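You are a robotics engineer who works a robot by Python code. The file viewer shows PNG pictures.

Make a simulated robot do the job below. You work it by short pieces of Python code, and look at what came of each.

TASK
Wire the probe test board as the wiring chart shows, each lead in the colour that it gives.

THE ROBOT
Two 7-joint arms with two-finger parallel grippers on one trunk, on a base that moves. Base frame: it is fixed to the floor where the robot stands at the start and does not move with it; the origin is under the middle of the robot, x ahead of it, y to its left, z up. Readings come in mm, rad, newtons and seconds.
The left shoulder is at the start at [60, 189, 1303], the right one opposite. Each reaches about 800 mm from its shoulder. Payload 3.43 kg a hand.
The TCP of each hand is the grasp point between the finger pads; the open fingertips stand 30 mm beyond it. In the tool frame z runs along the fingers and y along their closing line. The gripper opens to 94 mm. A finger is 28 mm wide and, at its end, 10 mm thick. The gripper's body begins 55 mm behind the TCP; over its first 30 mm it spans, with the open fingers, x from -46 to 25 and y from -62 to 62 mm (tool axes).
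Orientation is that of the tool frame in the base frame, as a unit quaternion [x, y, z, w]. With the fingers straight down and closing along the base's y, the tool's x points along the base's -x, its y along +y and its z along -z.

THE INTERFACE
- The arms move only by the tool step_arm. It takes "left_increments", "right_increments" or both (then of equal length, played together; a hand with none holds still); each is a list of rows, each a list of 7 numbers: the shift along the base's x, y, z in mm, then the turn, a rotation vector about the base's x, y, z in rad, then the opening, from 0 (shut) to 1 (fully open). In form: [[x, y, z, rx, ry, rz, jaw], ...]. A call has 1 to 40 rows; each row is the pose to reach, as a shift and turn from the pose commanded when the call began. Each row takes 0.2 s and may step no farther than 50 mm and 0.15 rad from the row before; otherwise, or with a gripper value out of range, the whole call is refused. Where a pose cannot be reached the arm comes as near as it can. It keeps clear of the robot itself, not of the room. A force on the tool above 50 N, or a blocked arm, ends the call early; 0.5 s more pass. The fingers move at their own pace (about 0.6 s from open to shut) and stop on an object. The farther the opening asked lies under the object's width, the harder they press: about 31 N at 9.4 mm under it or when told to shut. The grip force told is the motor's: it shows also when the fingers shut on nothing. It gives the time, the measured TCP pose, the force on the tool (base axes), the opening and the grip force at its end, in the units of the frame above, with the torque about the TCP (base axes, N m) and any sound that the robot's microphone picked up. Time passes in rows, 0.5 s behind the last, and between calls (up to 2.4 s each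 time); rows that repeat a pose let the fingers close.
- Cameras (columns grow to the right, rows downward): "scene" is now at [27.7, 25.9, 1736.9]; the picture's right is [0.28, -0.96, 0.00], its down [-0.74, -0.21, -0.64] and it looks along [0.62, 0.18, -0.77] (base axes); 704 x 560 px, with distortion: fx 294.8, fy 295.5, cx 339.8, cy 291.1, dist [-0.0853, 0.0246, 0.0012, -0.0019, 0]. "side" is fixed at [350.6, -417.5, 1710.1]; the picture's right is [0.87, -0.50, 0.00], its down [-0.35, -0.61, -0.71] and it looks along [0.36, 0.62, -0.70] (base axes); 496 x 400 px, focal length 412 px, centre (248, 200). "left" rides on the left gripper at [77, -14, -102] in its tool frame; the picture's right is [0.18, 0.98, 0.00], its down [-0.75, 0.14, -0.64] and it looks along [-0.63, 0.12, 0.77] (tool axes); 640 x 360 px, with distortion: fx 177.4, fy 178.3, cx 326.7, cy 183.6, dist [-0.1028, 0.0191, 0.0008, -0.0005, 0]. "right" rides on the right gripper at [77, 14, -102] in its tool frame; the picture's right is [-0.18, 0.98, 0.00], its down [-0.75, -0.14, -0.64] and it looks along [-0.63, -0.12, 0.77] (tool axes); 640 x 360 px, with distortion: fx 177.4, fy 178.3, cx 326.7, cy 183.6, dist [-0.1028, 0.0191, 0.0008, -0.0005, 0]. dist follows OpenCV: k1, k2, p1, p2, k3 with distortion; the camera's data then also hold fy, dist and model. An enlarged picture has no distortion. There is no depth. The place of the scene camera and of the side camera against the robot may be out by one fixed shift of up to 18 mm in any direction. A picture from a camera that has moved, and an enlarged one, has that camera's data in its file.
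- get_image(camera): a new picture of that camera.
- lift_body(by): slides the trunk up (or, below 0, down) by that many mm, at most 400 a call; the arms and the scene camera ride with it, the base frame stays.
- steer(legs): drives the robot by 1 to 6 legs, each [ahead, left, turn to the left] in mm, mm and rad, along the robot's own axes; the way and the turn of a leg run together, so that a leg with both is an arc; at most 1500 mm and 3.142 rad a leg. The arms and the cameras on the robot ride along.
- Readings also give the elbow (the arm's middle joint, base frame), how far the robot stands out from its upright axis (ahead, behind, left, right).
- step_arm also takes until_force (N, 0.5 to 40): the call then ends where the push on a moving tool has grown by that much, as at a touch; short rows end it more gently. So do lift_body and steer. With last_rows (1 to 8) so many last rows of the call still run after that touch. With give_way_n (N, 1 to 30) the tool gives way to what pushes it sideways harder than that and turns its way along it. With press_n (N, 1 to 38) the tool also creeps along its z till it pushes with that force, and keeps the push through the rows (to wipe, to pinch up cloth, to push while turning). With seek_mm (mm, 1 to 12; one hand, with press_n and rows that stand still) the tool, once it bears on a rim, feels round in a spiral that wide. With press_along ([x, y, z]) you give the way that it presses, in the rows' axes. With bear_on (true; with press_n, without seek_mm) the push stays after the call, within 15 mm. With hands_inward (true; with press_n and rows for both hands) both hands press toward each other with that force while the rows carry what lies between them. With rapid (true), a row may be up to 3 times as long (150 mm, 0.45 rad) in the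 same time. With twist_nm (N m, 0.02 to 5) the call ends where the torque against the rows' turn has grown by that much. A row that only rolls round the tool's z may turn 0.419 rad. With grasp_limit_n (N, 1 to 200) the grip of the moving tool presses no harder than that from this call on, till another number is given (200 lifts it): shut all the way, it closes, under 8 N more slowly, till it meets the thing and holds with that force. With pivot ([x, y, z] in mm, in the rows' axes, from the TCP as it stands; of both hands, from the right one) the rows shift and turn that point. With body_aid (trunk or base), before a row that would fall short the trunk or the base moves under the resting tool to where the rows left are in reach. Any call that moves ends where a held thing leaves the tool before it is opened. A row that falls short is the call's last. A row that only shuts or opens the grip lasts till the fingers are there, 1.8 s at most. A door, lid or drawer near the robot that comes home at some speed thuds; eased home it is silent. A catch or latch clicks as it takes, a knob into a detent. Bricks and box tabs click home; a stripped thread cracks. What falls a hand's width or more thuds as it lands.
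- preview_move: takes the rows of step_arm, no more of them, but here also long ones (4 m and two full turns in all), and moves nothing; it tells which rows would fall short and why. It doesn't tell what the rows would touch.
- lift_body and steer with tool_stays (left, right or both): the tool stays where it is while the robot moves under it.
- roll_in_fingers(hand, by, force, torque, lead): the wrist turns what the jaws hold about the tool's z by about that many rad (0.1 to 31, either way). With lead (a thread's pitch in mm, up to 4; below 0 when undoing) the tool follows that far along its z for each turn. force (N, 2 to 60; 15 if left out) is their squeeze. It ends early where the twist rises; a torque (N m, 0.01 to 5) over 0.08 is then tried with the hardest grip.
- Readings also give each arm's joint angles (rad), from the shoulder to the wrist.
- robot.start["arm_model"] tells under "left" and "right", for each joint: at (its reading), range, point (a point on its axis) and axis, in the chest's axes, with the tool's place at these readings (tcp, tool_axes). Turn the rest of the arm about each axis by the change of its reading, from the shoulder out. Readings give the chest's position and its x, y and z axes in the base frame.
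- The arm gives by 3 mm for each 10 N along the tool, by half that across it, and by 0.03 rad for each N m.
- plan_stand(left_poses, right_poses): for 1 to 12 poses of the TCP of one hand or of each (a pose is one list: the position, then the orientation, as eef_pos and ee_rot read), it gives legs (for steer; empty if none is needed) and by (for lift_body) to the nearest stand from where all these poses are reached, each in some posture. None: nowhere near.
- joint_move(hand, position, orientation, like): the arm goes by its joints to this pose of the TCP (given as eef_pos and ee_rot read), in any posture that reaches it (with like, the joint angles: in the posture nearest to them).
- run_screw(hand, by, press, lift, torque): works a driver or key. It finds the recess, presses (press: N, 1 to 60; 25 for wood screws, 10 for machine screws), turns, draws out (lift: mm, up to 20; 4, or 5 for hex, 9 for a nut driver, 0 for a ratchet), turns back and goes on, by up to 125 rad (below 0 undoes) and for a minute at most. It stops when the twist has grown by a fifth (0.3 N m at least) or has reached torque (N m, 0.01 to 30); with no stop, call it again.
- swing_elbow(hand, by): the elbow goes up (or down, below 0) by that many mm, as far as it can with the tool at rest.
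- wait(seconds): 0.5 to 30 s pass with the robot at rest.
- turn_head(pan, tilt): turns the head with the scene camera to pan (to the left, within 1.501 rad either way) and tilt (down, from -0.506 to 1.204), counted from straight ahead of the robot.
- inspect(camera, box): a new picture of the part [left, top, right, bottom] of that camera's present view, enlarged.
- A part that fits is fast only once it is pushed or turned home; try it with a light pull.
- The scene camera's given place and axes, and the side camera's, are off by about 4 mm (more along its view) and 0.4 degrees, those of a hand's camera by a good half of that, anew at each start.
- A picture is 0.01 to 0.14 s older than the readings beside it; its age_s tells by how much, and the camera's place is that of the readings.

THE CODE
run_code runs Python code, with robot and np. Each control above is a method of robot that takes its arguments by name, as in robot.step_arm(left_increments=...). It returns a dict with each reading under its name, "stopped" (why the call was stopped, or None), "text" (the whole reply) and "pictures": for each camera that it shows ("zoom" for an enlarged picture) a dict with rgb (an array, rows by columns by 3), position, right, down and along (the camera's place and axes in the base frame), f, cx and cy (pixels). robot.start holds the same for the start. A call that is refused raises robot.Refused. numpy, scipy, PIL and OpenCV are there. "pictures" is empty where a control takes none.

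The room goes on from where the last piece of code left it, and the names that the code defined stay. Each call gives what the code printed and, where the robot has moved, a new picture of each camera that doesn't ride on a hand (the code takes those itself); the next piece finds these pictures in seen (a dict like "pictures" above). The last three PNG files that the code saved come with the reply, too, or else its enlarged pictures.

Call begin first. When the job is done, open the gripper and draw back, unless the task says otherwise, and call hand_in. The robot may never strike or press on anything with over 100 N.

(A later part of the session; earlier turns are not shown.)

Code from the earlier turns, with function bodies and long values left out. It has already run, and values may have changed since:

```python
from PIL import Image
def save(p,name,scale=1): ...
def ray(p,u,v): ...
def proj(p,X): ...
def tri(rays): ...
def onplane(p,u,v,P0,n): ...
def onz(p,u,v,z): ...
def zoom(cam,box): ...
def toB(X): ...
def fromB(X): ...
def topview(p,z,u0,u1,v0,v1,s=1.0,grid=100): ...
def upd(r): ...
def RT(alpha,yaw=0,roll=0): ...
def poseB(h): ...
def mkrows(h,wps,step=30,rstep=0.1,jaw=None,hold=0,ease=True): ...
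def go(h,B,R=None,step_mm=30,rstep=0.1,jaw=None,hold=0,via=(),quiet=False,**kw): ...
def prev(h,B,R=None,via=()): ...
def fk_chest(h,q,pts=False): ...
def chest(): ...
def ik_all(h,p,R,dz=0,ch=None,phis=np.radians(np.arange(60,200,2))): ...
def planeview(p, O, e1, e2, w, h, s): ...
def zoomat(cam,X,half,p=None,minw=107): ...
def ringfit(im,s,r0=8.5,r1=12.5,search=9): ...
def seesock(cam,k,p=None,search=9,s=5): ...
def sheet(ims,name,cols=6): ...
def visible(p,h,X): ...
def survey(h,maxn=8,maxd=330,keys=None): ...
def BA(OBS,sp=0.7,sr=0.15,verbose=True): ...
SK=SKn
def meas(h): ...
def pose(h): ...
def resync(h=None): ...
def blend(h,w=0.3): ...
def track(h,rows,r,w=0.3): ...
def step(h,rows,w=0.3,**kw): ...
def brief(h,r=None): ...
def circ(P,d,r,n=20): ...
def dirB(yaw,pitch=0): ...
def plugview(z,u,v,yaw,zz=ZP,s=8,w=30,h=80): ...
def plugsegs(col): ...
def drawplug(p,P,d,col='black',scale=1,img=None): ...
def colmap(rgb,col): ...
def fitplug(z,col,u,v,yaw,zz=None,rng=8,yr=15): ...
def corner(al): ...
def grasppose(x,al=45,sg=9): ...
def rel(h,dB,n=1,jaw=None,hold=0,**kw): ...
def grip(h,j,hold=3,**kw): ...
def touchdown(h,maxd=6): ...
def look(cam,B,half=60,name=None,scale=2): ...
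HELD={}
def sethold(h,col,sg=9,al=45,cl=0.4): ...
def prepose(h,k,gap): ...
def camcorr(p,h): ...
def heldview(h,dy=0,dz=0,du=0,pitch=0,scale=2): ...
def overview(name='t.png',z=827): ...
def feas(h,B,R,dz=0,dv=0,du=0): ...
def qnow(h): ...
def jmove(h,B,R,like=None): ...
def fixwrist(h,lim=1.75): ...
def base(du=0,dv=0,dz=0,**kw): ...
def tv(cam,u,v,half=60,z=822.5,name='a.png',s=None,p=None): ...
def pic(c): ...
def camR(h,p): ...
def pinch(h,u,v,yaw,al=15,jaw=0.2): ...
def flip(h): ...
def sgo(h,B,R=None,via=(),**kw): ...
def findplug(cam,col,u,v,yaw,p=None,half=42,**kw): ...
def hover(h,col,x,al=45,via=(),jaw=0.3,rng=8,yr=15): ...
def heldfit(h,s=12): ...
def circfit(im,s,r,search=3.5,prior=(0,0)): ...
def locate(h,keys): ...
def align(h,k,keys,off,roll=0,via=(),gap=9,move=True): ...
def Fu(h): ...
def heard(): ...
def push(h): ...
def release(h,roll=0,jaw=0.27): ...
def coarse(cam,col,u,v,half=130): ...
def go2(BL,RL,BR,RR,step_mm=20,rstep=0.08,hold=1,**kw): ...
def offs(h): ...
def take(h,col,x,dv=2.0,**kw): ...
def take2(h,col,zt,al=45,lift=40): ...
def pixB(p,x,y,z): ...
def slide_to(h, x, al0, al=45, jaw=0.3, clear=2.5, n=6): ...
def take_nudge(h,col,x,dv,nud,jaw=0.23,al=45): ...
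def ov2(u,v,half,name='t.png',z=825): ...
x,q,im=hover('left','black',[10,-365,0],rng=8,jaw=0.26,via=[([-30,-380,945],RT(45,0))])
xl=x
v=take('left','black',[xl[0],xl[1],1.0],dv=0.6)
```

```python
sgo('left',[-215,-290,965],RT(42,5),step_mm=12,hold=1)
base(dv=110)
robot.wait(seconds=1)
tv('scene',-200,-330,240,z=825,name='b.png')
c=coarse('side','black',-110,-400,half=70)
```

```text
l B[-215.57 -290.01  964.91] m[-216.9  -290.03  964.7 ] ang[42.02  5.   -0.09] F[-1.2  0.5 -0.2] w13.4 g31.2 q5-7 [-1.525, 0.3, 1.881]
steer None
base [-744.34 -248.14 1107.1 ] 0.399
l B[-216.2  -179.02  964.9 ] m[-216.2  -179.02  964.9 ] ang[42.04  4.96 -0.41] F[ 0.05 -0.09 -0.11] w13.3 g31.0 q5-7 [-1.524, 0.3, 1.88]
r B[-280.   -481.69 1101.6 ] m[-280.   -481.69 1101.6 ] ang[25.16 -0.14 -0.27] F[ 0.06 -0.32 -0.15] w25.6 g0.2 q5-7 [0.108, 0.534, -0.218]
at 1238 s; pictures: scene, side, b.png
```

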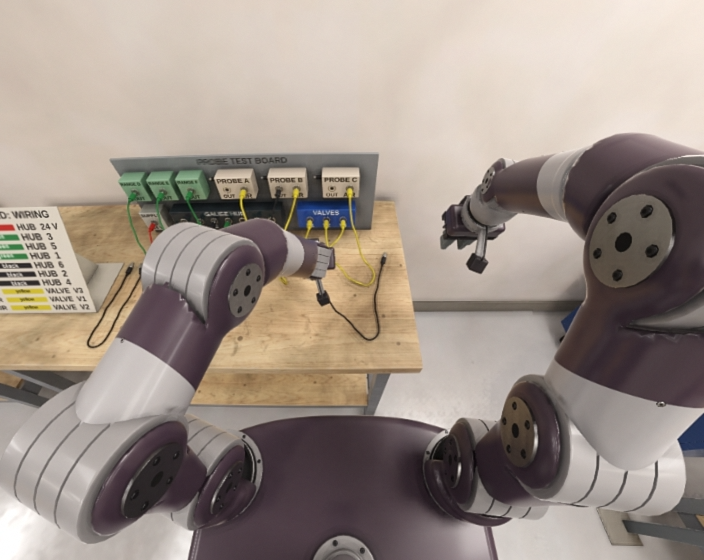

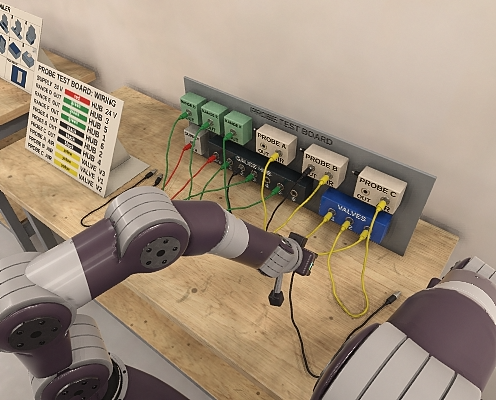

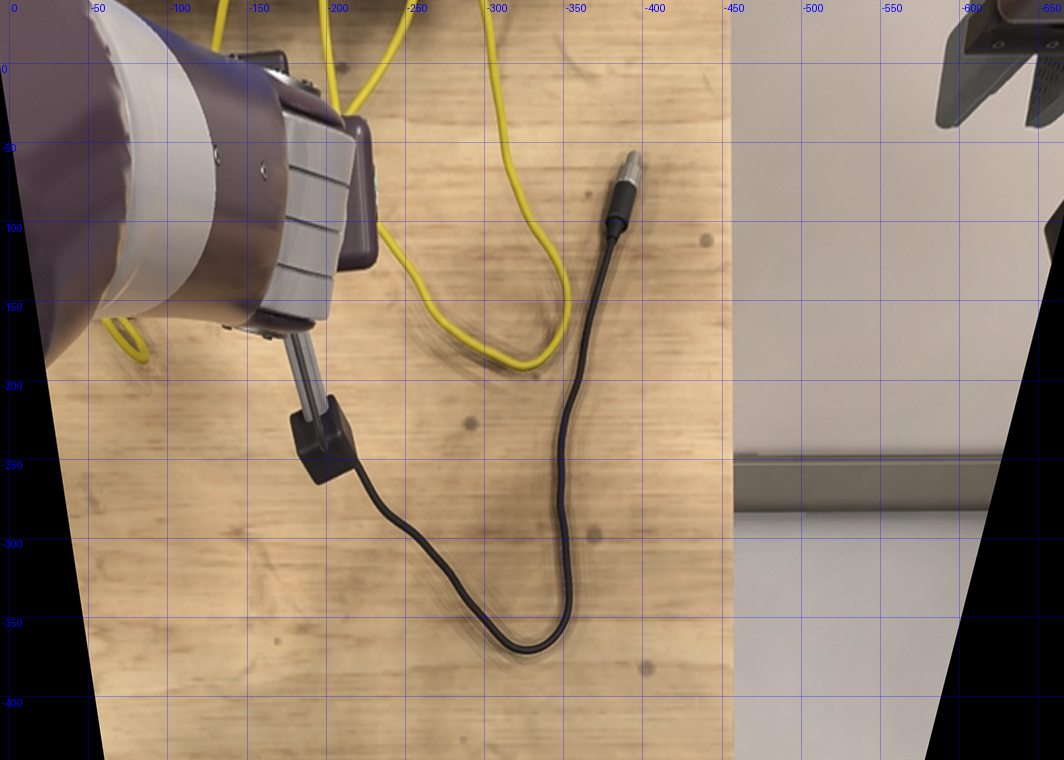

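```python
x,q,im=hover('right','black',[-95,-384,-14],rng=8,jaw=0.27,via=[([-170,-420,1000],RT(35,-10))])
xr=x
Image.fromarray(im).resize((1280,716)).save('a.png')
```

```text
r B[-103.36 -381.63  910.79] m[-102.9  -381.09  910.5 ] ang[ 45.02 -13.92  -0.01] F[ 1.26  0.22 -0.05] w25.6 g0.0 q5-7 [-1.312, 0.323, 1.623]
  find right black [ -94.02 -383.96  -15.88] 0.82
at 1241 s; pictures: scene, side, a.png
```

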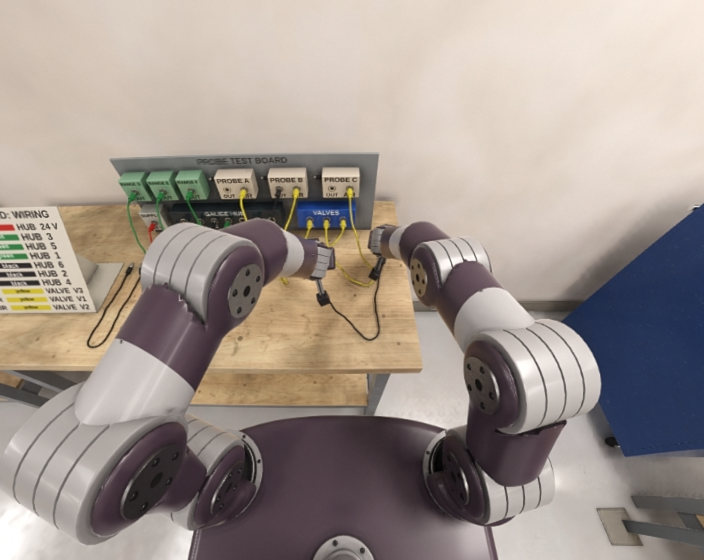

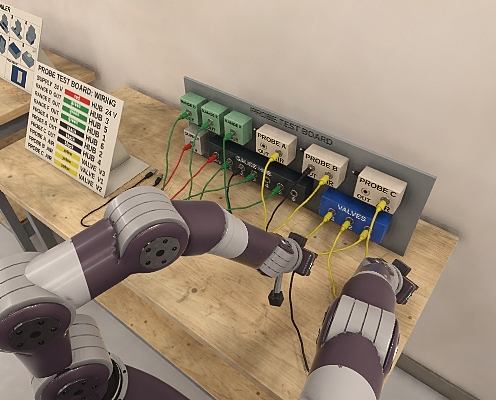

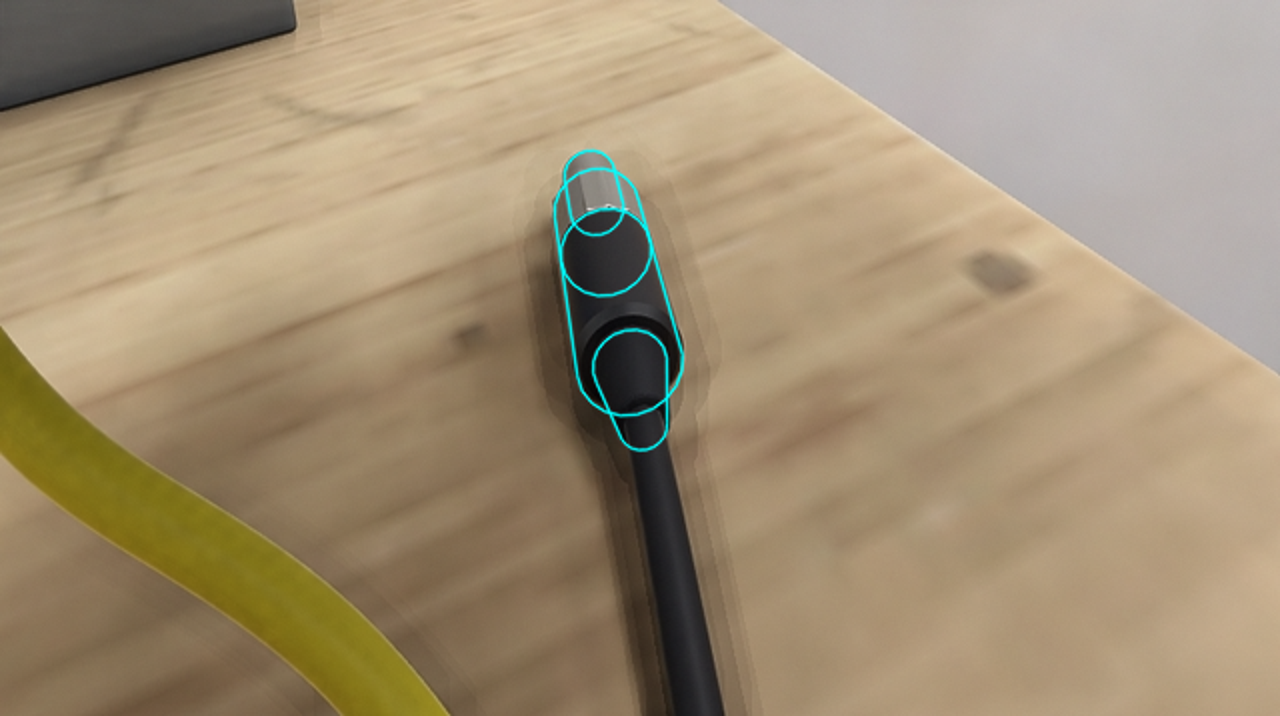

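```python
v=take('right','black',xr,dv=2.0)
b=toB(pose('right')[0])
sgo('right',[b[0]-15,b[1]-15,1010],RT(45,-14),step_mm=15,hold=1)
Image.fromarray(v).save('a.png')
look('scene',[-150,-300,900],220,name='b.png')
look('right',[-150,-350,860],80,name='c.png')
```

```text
touch True 0.7
r B[-106.41 -377.81  891.56] m[-106.   -377.86  891.  ] ang[ 44.91 -15.94   0.01] F[ 0.18 -0.08  1.2 ] w13.5 g30.6 q5-7 [-1.312, 0.36, 1.667]
  heldfit dv -2.30 dz -0.60 sc 4.9
r B[-121.75 -392.76 1010.03] m[-122.53 -392.65 1010.1 ] ang[ 45.02 -14.02   0.03] F[-0.55  0.23 -0.5 ] w13.5 g31.1 q5-7 [-1.051, 0.344, 1.339]
Traceback (most recent call last):
  File "code154", line 6, in <module>
    look('right',[-150,-350,860],80,name='c.png')
    ~~~~^^^^^^^^^^^^^^^^^^^^^^^^^^^^^^^^^^^^^^^^^
  File "code23", line 17, in look
    im=z['rgb'][::-1,::-1] if cam in('left','right') else z['rgb']
       ~^^^^^^^
TypeError: 'NoneType' object is not subscriptable
at 1251 s; pictures: scene, side, a.png, b.png
```

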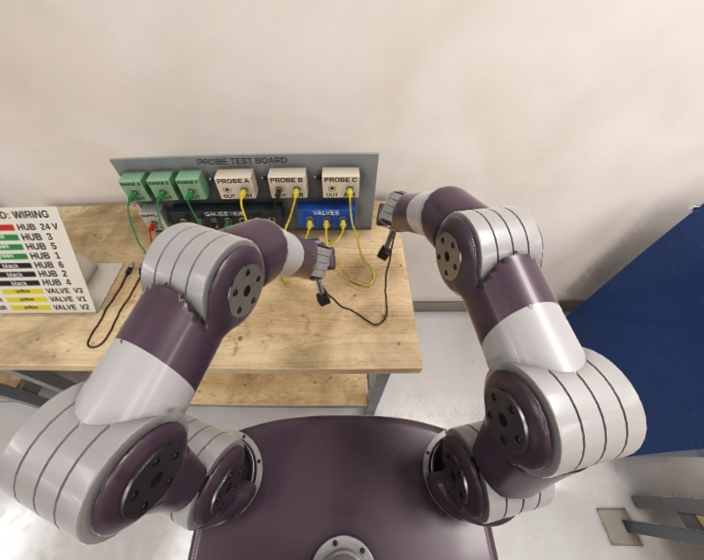

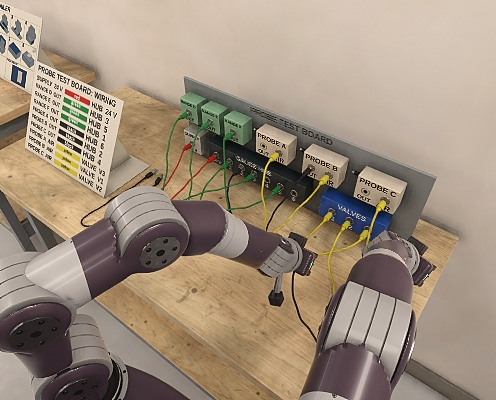

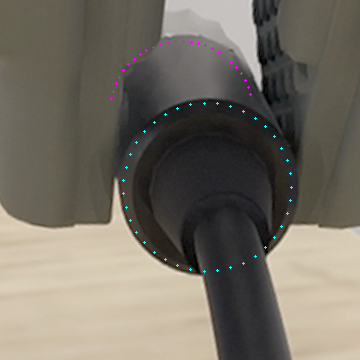

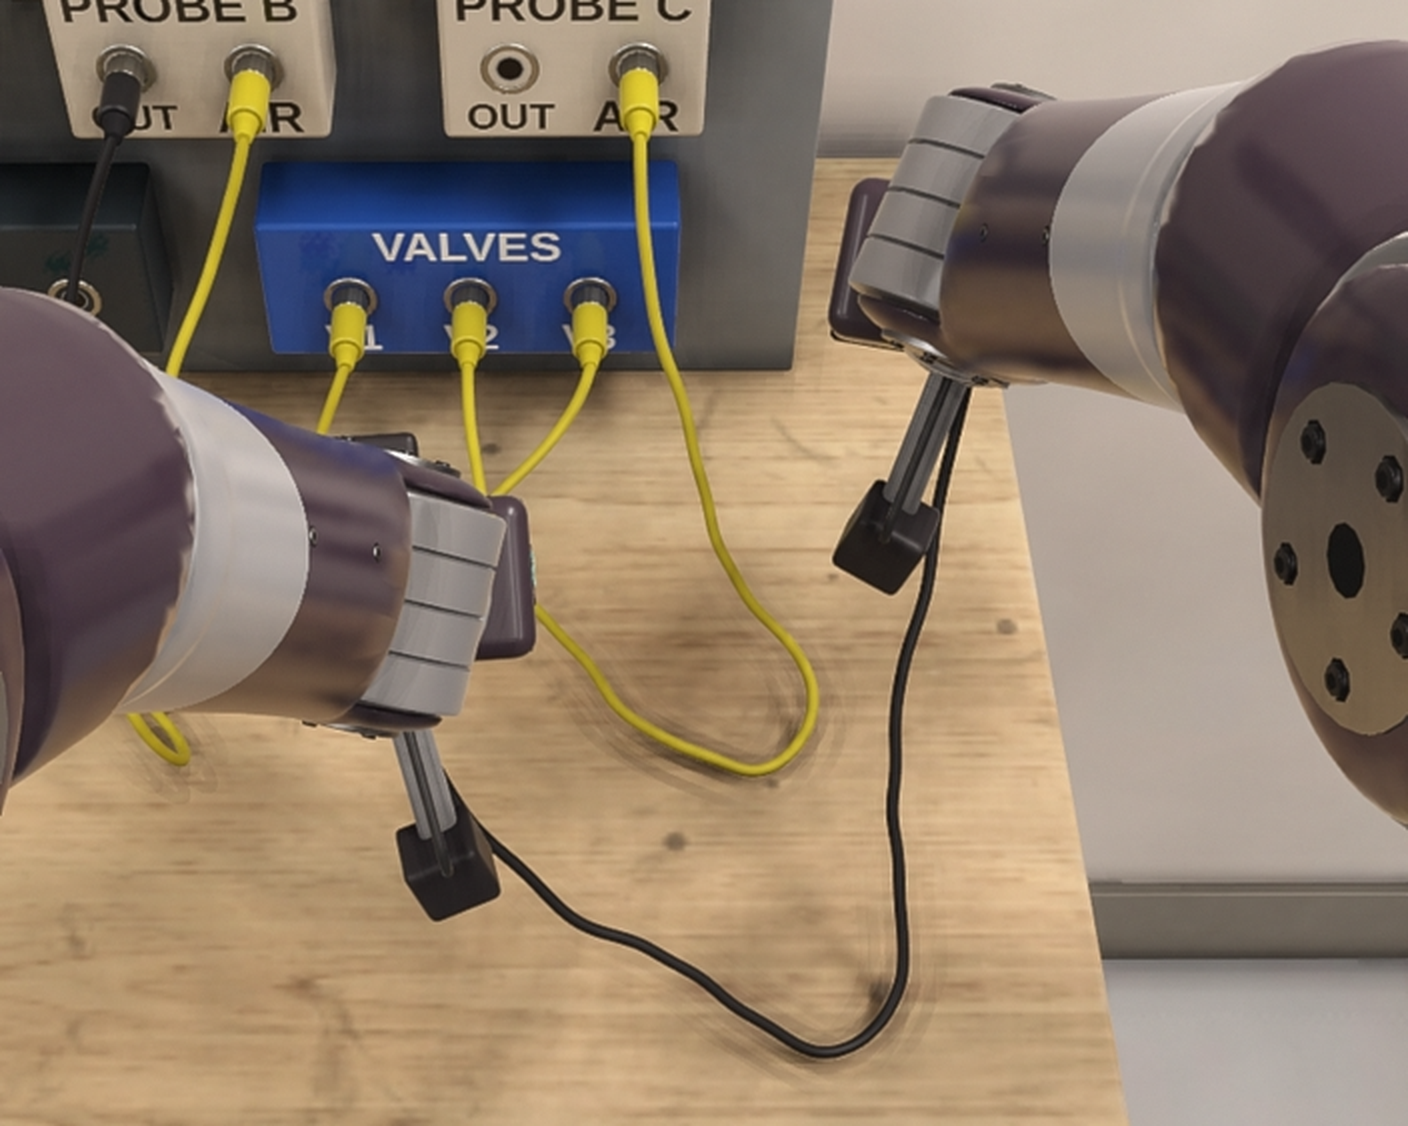

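```python
go2([-240,-130,1060],RT(35,3),[-240,-390,1060],RT(35,-3),step_mm=15)
base(dv=190)
go2([-165,64,990],RT(40,0),[-200,-210,1050],RT(35,0),step_mm=15,hold=2)
v=heldfit('left')[1]
Image.fromarray(v).save('a.png')
look('left',SK['H4']+[-20,0,0],110,name='b.png')
look('side',[-100,20,920],170,name='c.png')
```

```text
l B[-239.54 -129.82 1059.94] m[-238.47 -129.39 1059.8 ] ang[35.02  2.97 -0.01] F[ 0.16 -0.39 -0.5 ] w13.3 g31.6 q5-7 [-0.712, 0.244, 0.927]
r B[-239.98 -390.11 1059.88] m[-239.93 -390.37 1059.6 ] ang[35.06 -2.99 -0.01] F[-0.43 -0.25 -0.8 ] w13.5 g31.1 q5-7 [-0.492, 0.262, 0.654]
steer None
base [-745.22  -57.22 1105.8 ] 0.397
l B[-239.84   60.87 1060.  ] m[-239.84   60.87 1060.  ] ang[35.08  2.89 -0.04] F[ 0.   -0.26 -0.41] w13.3 g30.6 q5-7 [-0.716, 0.244, 0.93]
r B[-239.36 -199.62 1059.7 ] m[-239.36 -199.62 1059.7 ] ang[35.21 -2.98 -0.04] F[-0.23  0.07 -0.28] w13.5 g31.2 q5-7 [-0.492, 0.26, 0.653]
l B[-164.93   64.04  990.27] m[-164.75   64.13  990.9 ] ang[39.98 -0.   -0.03] F[ 0.26  0.03 -0.42] w13.3 g31.4 q5-7 [-1.18, 0.117, 1.309]
r B[-199.87 -209.73 1049.94] m[-199.55 -209.1  1049.8 ] ang[34.99 -0.07 -0.04] F[ 0.14 -0.08 -0.33] w13.5 g31.3 q5-7 [-0.264, 0.232, 0.342]
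  heldfit dv -0.60 dz 0.70 sc 4.5
at 1259 s; pictures: scene, side, a.png, b.png, c.png
```

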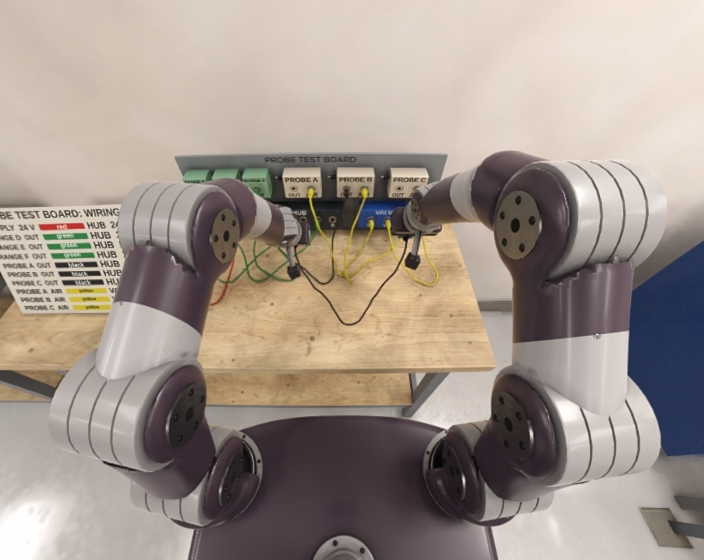

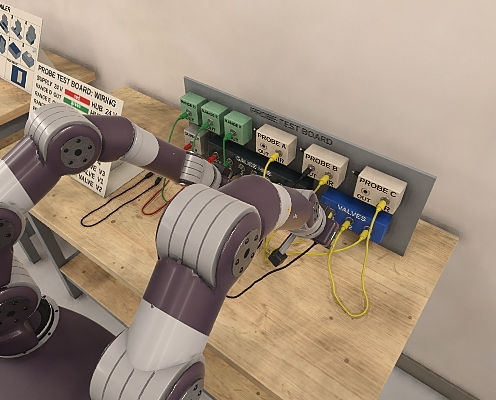

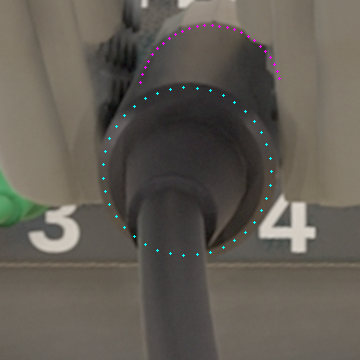

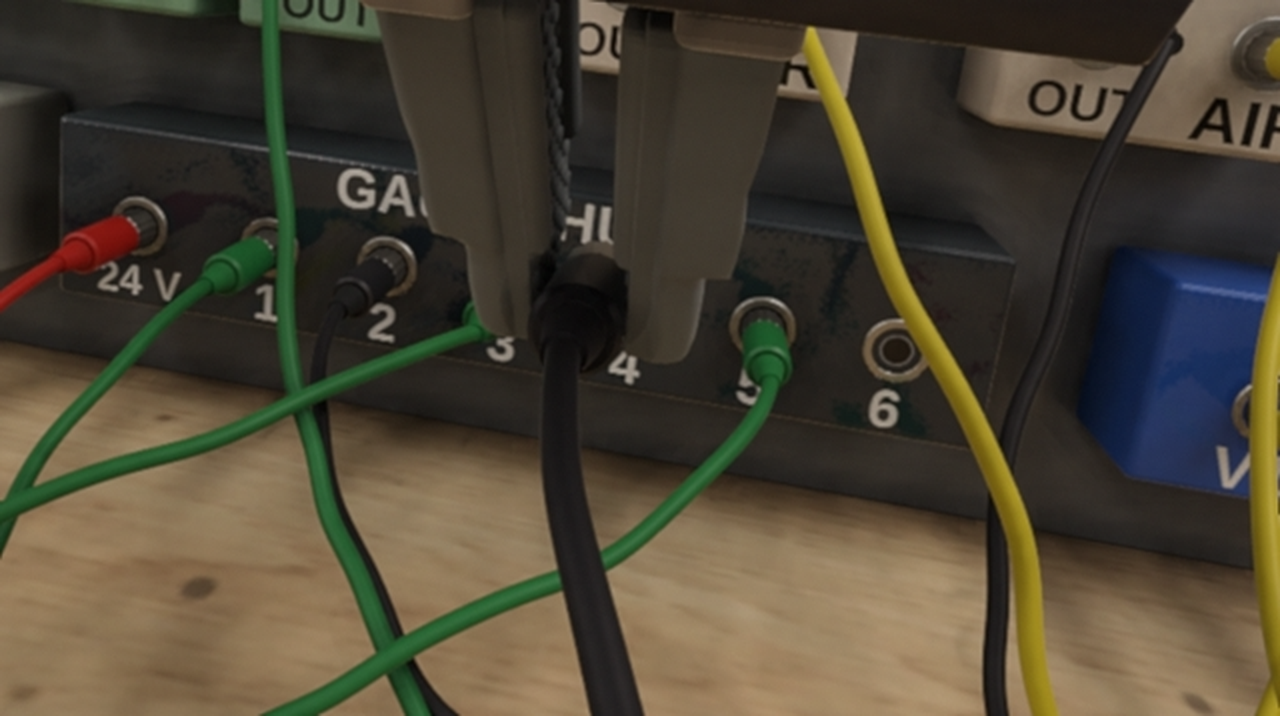

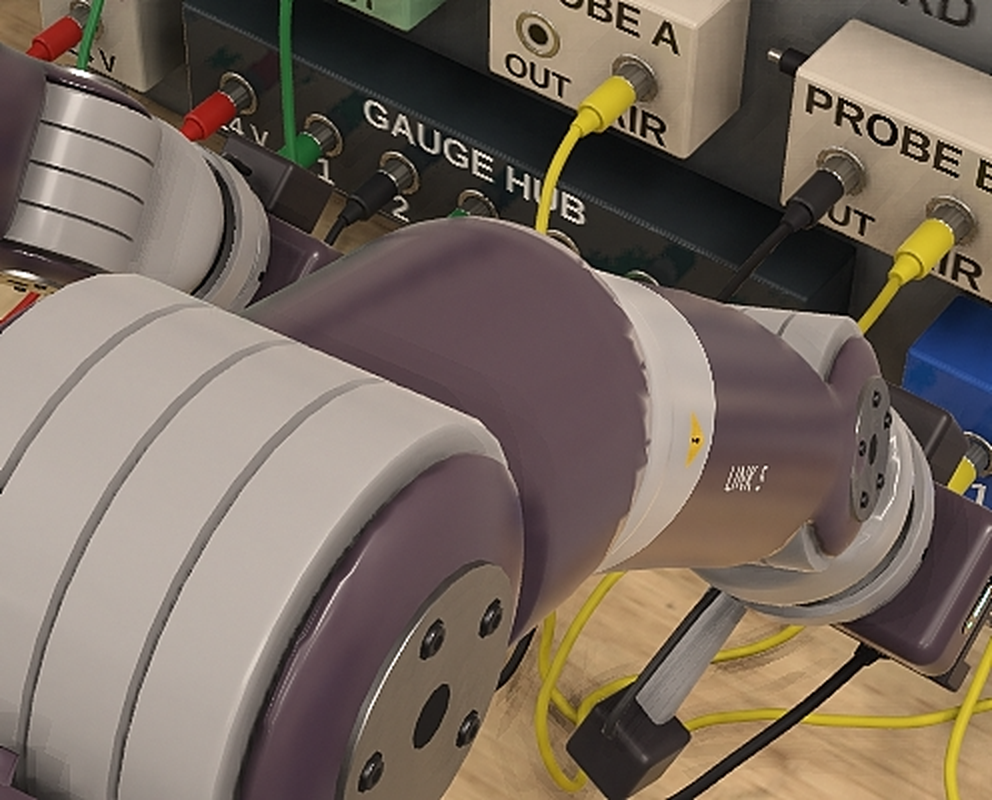

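```python
ims=align('left','H4',['H2','H3','H5','H6'],offs('left'),via=[([-115,64,950],RT(41,0))])
sheet(list(ims),'a.png',cols=5)
look('left',SK['H4']+[-20,0,0],70,name='b.png')
look('scene',SK['Aa']+[-40,0,-30],100,name='c.png')
brief('left'); print(prev('left',toB(pose('left')[0])+[30,0,0],RT(45))[:200])
```

```text
l B[-48.17  61.54 928.83] m[-48.12  61.85 930.6 ] ang[45.03  0.03  0.03] F[-0.16  0.19 -0.35] w13.3 g30.5 q5-7 [-1.143, 0.112, 1.241]
  locate [-49.28  59.91 928.38] est [-48.17  61.54 928.83] {'H2': 0.1, 'H3': 0.1, 'H5': 0.15, 'H6': 0.05}
  err [ 1.08  1.39 -0.35] ang [-0.05  0.04 -0.11]
  locate [-48.81  60.82 928.03] est [-48.02  63.16 928.63] {'H2': 0.05, 'H3': 0.1, 'H5': 0.07, 'H6': 0.06}
  err [0.62 0.47 0.02] ang [-0.11  0.02 -0.09]
  locate [-49.42  61.79 928.17] est [-48.33  63.67 929.12] {'H2': 0.14, 'H3': 0.16, 'H5': 0.19, 'H6': 0.15}
  err [ 1.2  -0.44 -0.17] ang [-0.    0.08 -0.07]
l B[-48.39  63.06 928.7 ] m[-48.53  62.67 928.1 ] ang[45.04  0.02  0.06] F[ 0.17  0.29 -0.24] w13.3 g30.6 q5-7 [-1.143, 0.11, 1.241]
every row is in reach
at 1264 s; pictures: scene, side, a.png, b.png, c.png
```

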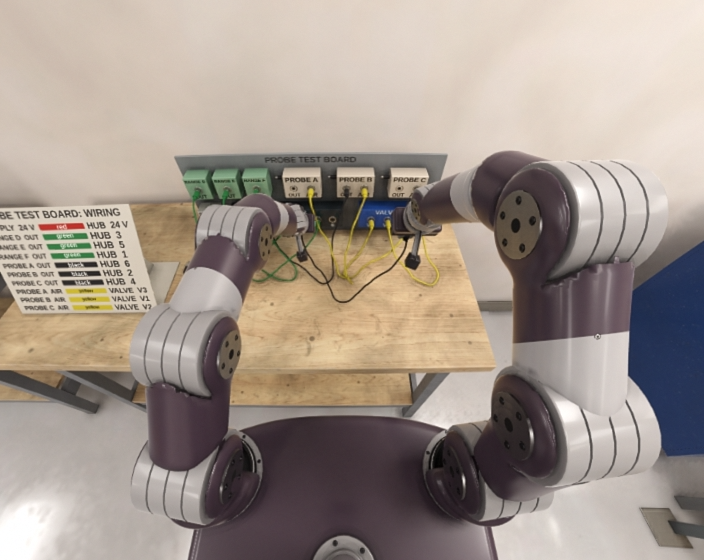

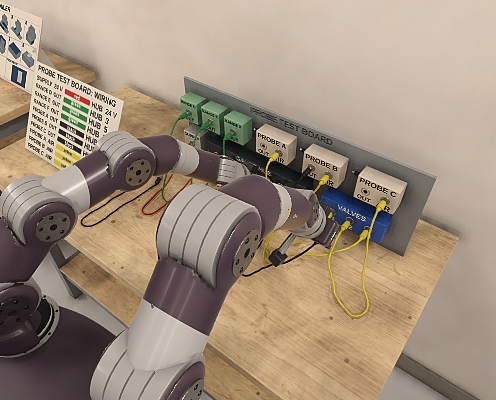

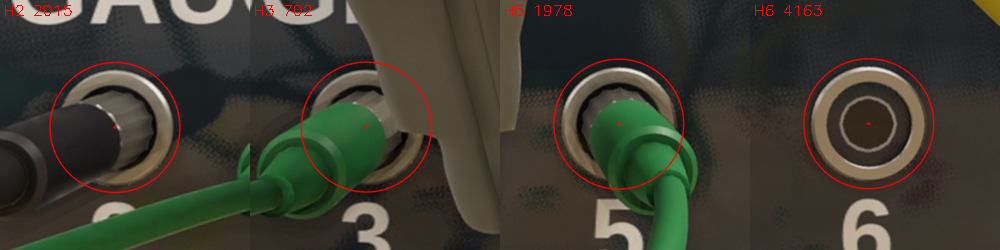

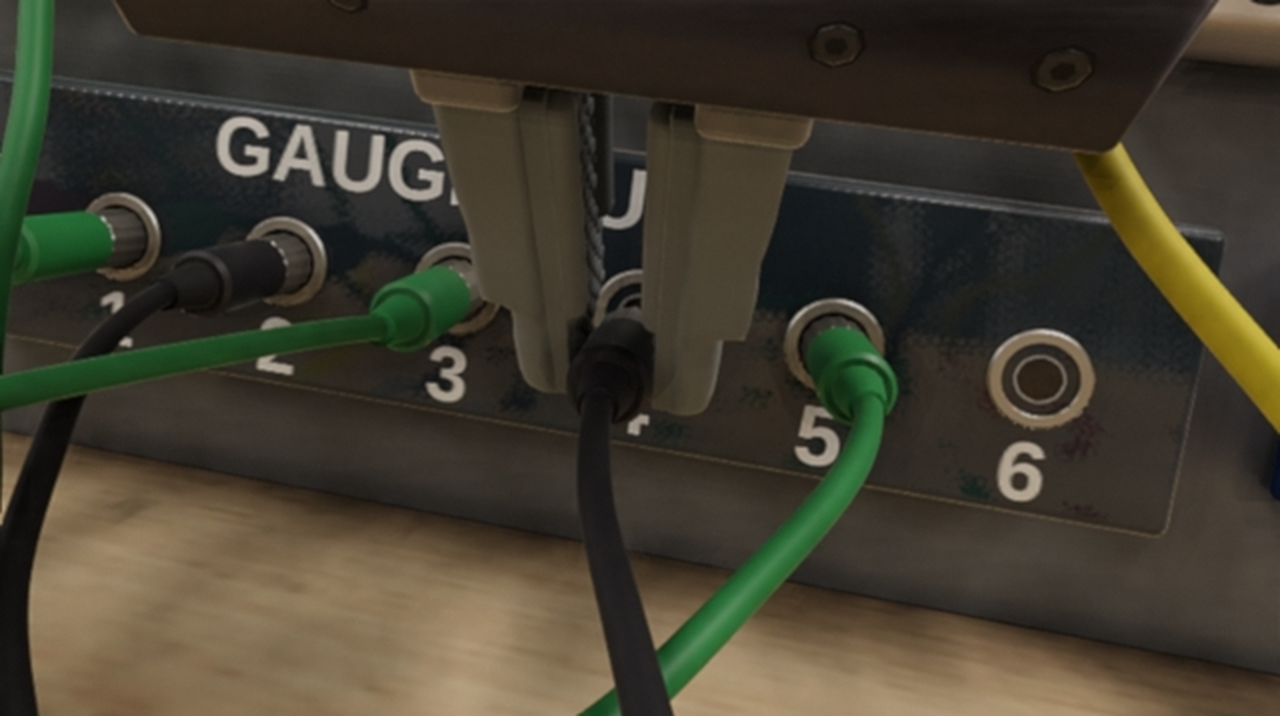

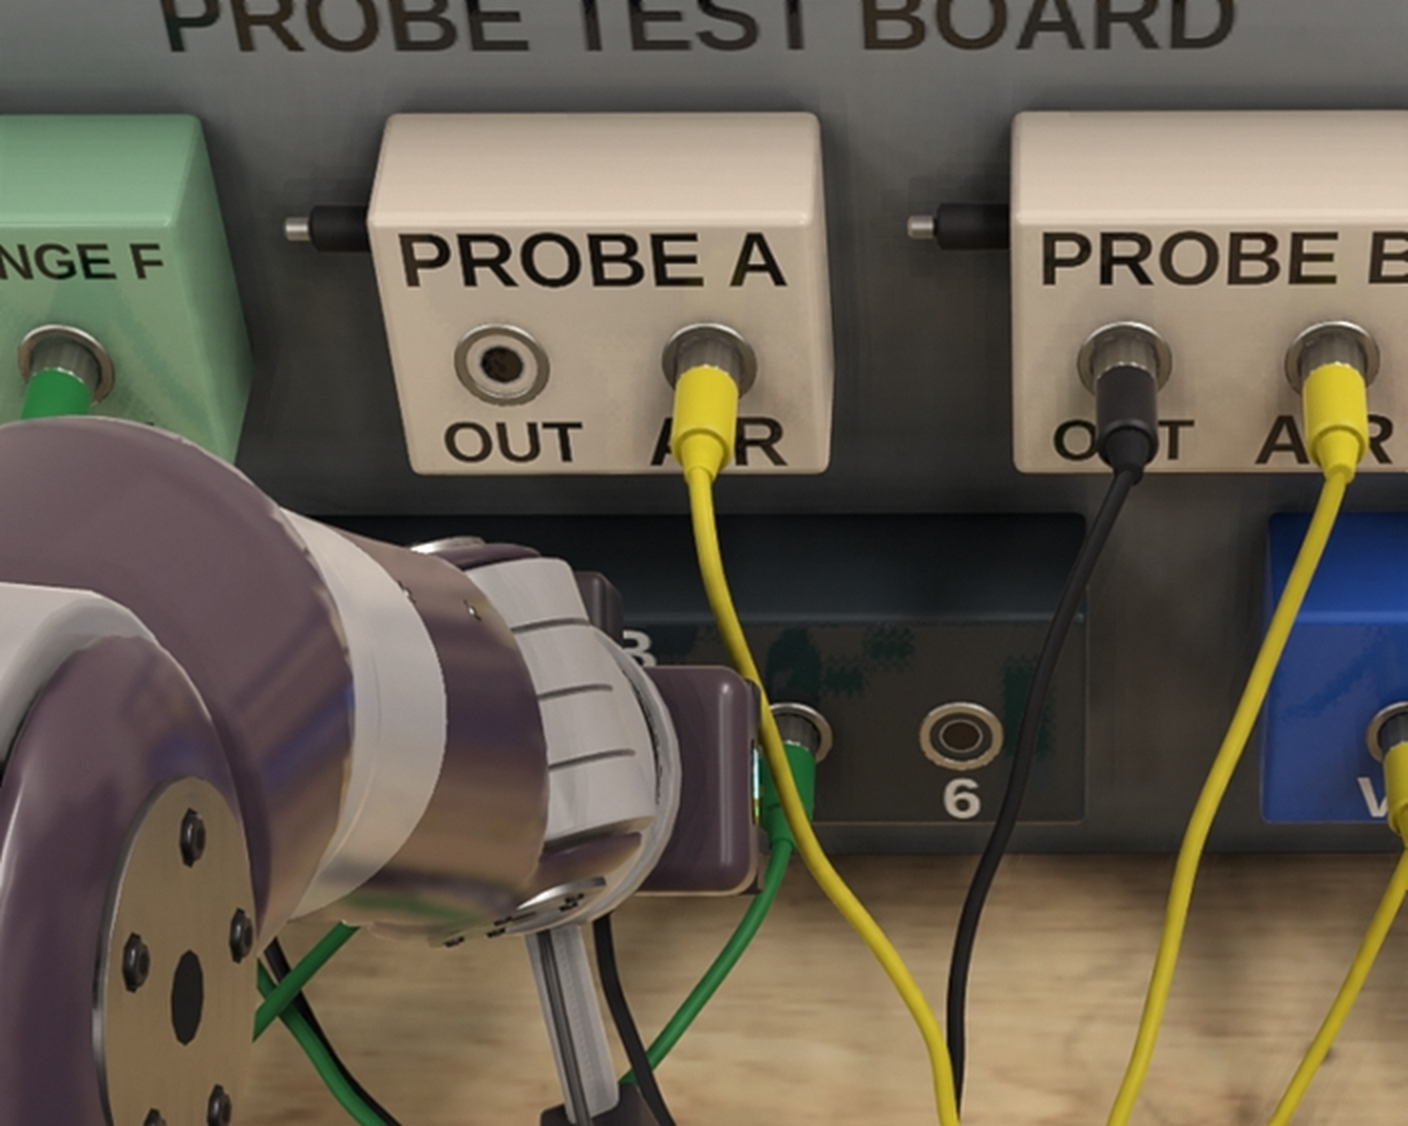

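```python
ok=push('left'); print(ok)
if ok:
    grip('left',0.24); rel('left',[-14,0,18],3); rel('left',[-70,8,45],6,hold=1); brief('left'); HELD.pop('left',None)
    sgo('left',[-250,150,1090],RT(28,0))
    sgo('right',[-115,-222,1054],RT(40,0),step_mm=15,hold=2)
    v=heldfit('right')[1]
    ims=align('right','Co',['Ba','Bo','Ca'],np.array([-1.0,-2.15,0.0]))
    sheet(list(ims)+[v],'a.png',cols=5)
    look('right',SK['Co']+[-20,0,0],60,name='b.png')
    brief('right'); print(prev('right',toB(pose('right')[0])+[30,0,0],RT(45))[:200])
```

```text
in 1.5 [-1.45  2.   -0.09] []
  in 3.5 [-2.72  1.15  1.07] []
  in 6.0 [-3.62  1.42  2.4 ] []
  in 8.5 [-7.45  1.13  1.23] []
  in 11.0 [-10.46   1.73   1.86] []
  ! left off by [-5.02  0.89  0.7 ] [ 0.07  0.46 -0.08]
  in 13.5 [-11.89   1.44   1.89] []
  in 16.0 [-12.23   0.69   1.15] ['heard: snap']
  ! left off by [ 4.98 -0.79 -2.3 ] [-0.05 -0.56  0.17]
  relaxed [-0.8   0.97  1.79]
  pull [4.07 0.81 1.01] []
  locate [-27.6   61.79 927.51] est [-27.54  63.16 927.1 ] {'H2': 0.26, 'H3': 0.18, 'H5': 0.18, 'H6': 0.27}
  seated offset [-3.45 -1.    1.27] heldfit [ 0.  -0.6  0.7] snap True
True
l B[-112.51   70.98  990.51] m[-113.47   70.56  990.8 ] ang[45.29  0.05  0.12] F[0.93 0.16 0.  ] w22.4 g0.1 q5-7 [-1.196, 0.11, 1.295]
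l B[-250.62  149.96 1089.94] m[-252.06  149.85 1089.8 ] ang[27.98 -0.07 -0.06] F[ 0.55  1.07 -1.1 ] w22.4 g0.0 q5-7 [0.07, 0.424, -0.113]
r B[-115.   -221.64 1053.82] m[-114.98 -220.82 1053.4 ] ang[39.97 -0.08 -0.04] F[ 0.25  0.15 -0.17] w13.5 g30.9 q5-7 [-0.145, 0.244, 0.183]
  heldfit dv -2.30 dz -0.60 sc 4.1
r B[ -49.99 -222.21 1044.44] m[ -51.92 -222.52 1044.3 ] ang[44.92  0.02  0.02] F[ 0.29 -0.06 -0.11] w13.5 g31.3 q5-7 [-0.143, 0.237, 0.173]
  drop Ca 1.42
  locate [ -50.3  -223.29 1044.28] est [ -49.99 -222.21 1044.44] {'Ba': 0.12, 'Bo': 0.12}
  err [1.25 1.18 0.43] ang [-0.12 -0.26  0.02]
  drop Ca 1.21
  locate [ -49.95 -221.77 1045.51] est [ -50.01 -220.74 1045.  ] {'Ba': 0.04, 'Bo': 0.02}
  err [ 0.89 -0.24 -0.81] ang [ 0.05 -0.25  0.06]
  drop Ca 1.08
  locate [ -49.59 -221.58 1044.34] est [ -49.87 -220.6  1044.22] {'Ba': 0.06, 'Bo': 0.05}
  err [ 0.54 -0.45  0.38] ang [ 0.09 -0.28  0.01]
r B[ -49.78 -221.36 1044.42] m[ -49.57 -222.09 1044.  ] ang[44.79  0.04  0.04] F[-0.1   0.23 -0.45] w13.5 g31.0 q5-7 [-0.145, 0.241, 0.176]
every row is in reach
at 1292 s; pictures: scene, side, a.png, b.png
```

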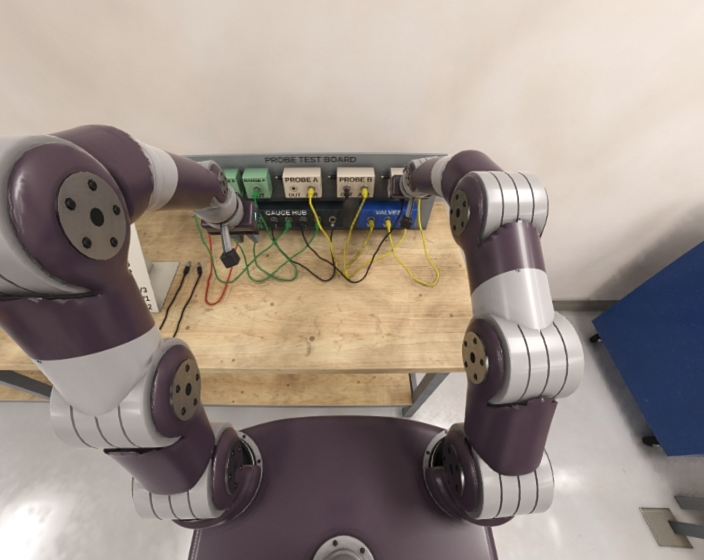

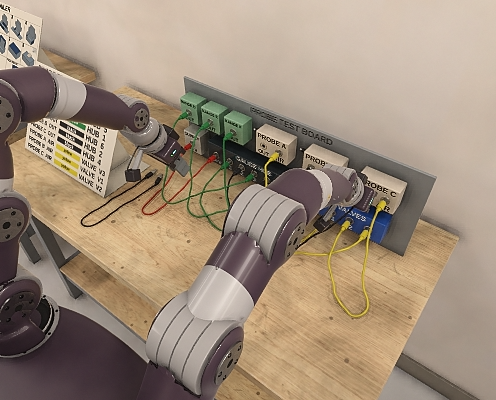

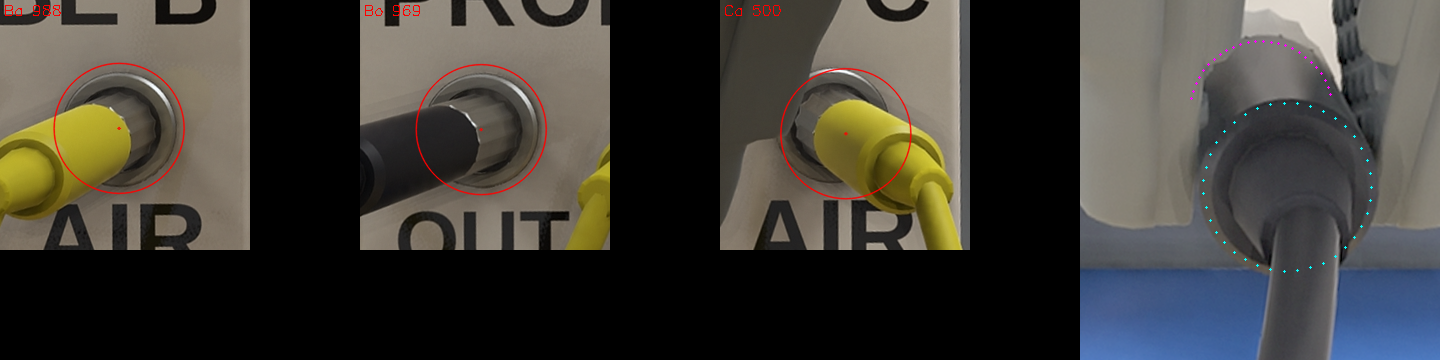

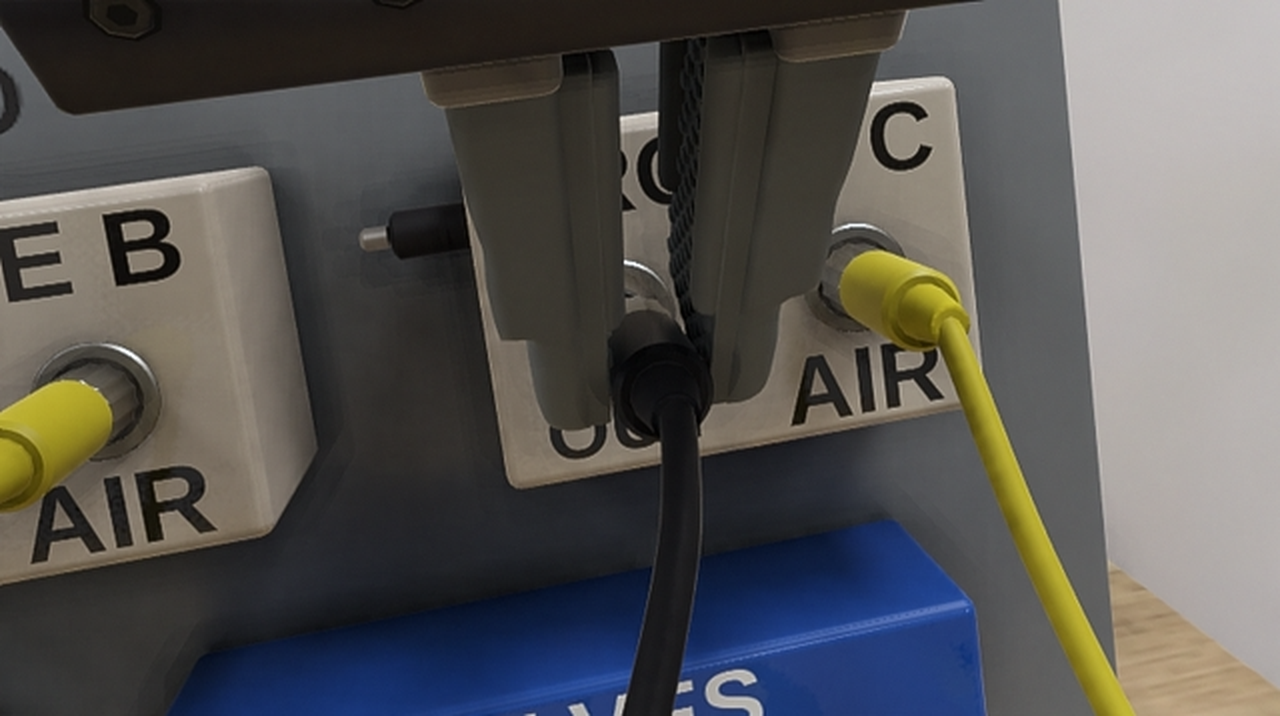

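```python
ims=align('right','Co',['Ba','Bo','V1','V2','V3'],np.array([-1.0,-2.15,0.0]),move=False)
sheet(list(ims),'a.png',cols=5)
```

```text
locate [ -49.47 -222.74 1045.06] est [ -49.78 -221.36 1044.42] {'Ba': 0.02, 'Bo': 0.09, 'V1': 0.07, 'V2': 0.09, 'V3': 0.14}
  err [ 0.4   0.61 -0.38] ang [-0.03 -0.23 -0.06]
  locate [ -49.22 -221.57 1045.01] est [ -49.9  -220.72 1044.12] {'Ba': 0.04, 'Bo': 0.24, 'V1': 0.11, 'V2': 0.11, 'V3': 0.11}
  err [ 0.2  -0.52 -0.25] ang [-0.   -0.34 -0.02]
  locate [ -49.1  -222.42 1044.78] est [ -50.13 -221.26 1043.85] {'Ba': 0.08, 'Bo': 0.14, 'V1': 0.05, 'V2': 0.08, 'V3': 0.2}
  err [ 0.05  0.37 -0.06] ang [-0.03 -0.29  0.04]
at 1295 s; pictures: scene, side, a.png
```

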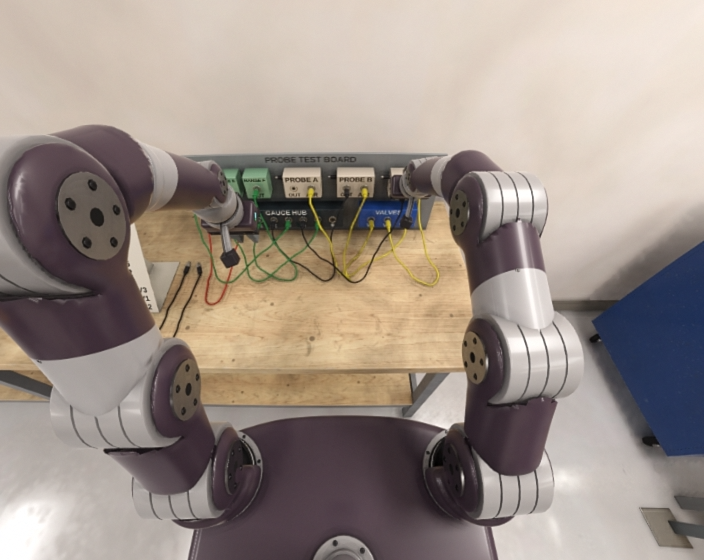

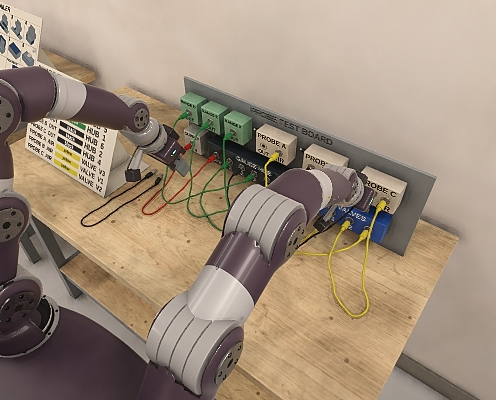

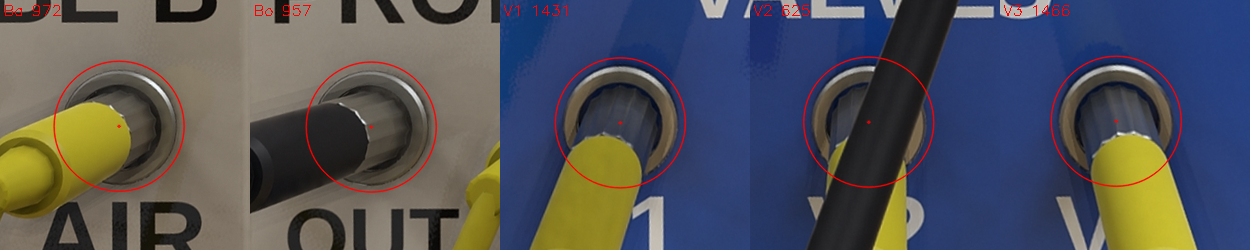

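```python
ok=push('right'); print(ok)
if ok:
    release('right')
    sgo('right',[-330,-260,1110],RT(22,0),via=[([-190,-225,1120],RT(35,0))])
    sgo('left',[-330,150,1110],RT(22,0))
    look('scene',[-60,-50,930],300,name='a.png')
    look('side',[-80,-20,900],170,name='b.png')
```

```text
in 1.5 [-0.33  0.24 -0.34] []
  in 3.5 [-1.57  0.01 -1.65] []
  in 6.0 [-3.74  0.98 -3.05] []
  in 8.5 [-5.05 -0.44 -3.11] []
  in 11.0 [-7.97 -0.33 -1.99] []
  in 13.5 [-11.86  -0.49  -1.82] []
  in 16.0 [-8.73 -0.56 -2.29] ['heard: snap']
  ! right off by [-5.5   0.79 -0.3 ] [ 0.06  0.64 -0.14]
  in 18.5 [-12.9   -0.34  -0.28] []
  ! right off by [ 5.38 -0.02 -0.3 ] [-0.06 -0.62  0.15]
  relaxed [-1.68 -0.55 -2.16]
  pull [ 4.13 -0.31 -2.71] []
  locate [ -27.5  -221.77 1043.9 ] est [ -28.58 -220.3  1043.1 ] {'Ba': 0.11, 'Bo': 0.25, 'V1': 0.07, 'V2': 0.12, 'V3': 0.28}
  seated offset [-3.57 -2.47  0.74] heldfit [ 0.  -2.3 -0.6] snap True
True
r B[-102.23 -220.07 1114.34] m[-101.54 -219.47 1114.3 ] ang[44.72  0.05  0.06] F[-0.12 -0.28  0.2 ] w25.6 g0.1 q5-7 [-0.134, 0.302, 0.169]
r B[-330.32 -259.89 1109.31] m[-331.08 -259.64 1107.7 ] ang[22.04  0.05  0.01] F[-0.63  0.05 -0.4 ] w25.6 g0.1 q5-7 [0.044, 0.613, -0.089]
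l B[-330.39  150.05 1110.21] m[-331.3   150.15 1110.7 ] ang[21.91 -0.04 -0.06] F[-0.47 -0.35  0.5 ] w22.4 g0.0 q5-7 [0.051, 0.585, -0.106]
at 1319 s; pictures: scene, side, a.png, b.png
```

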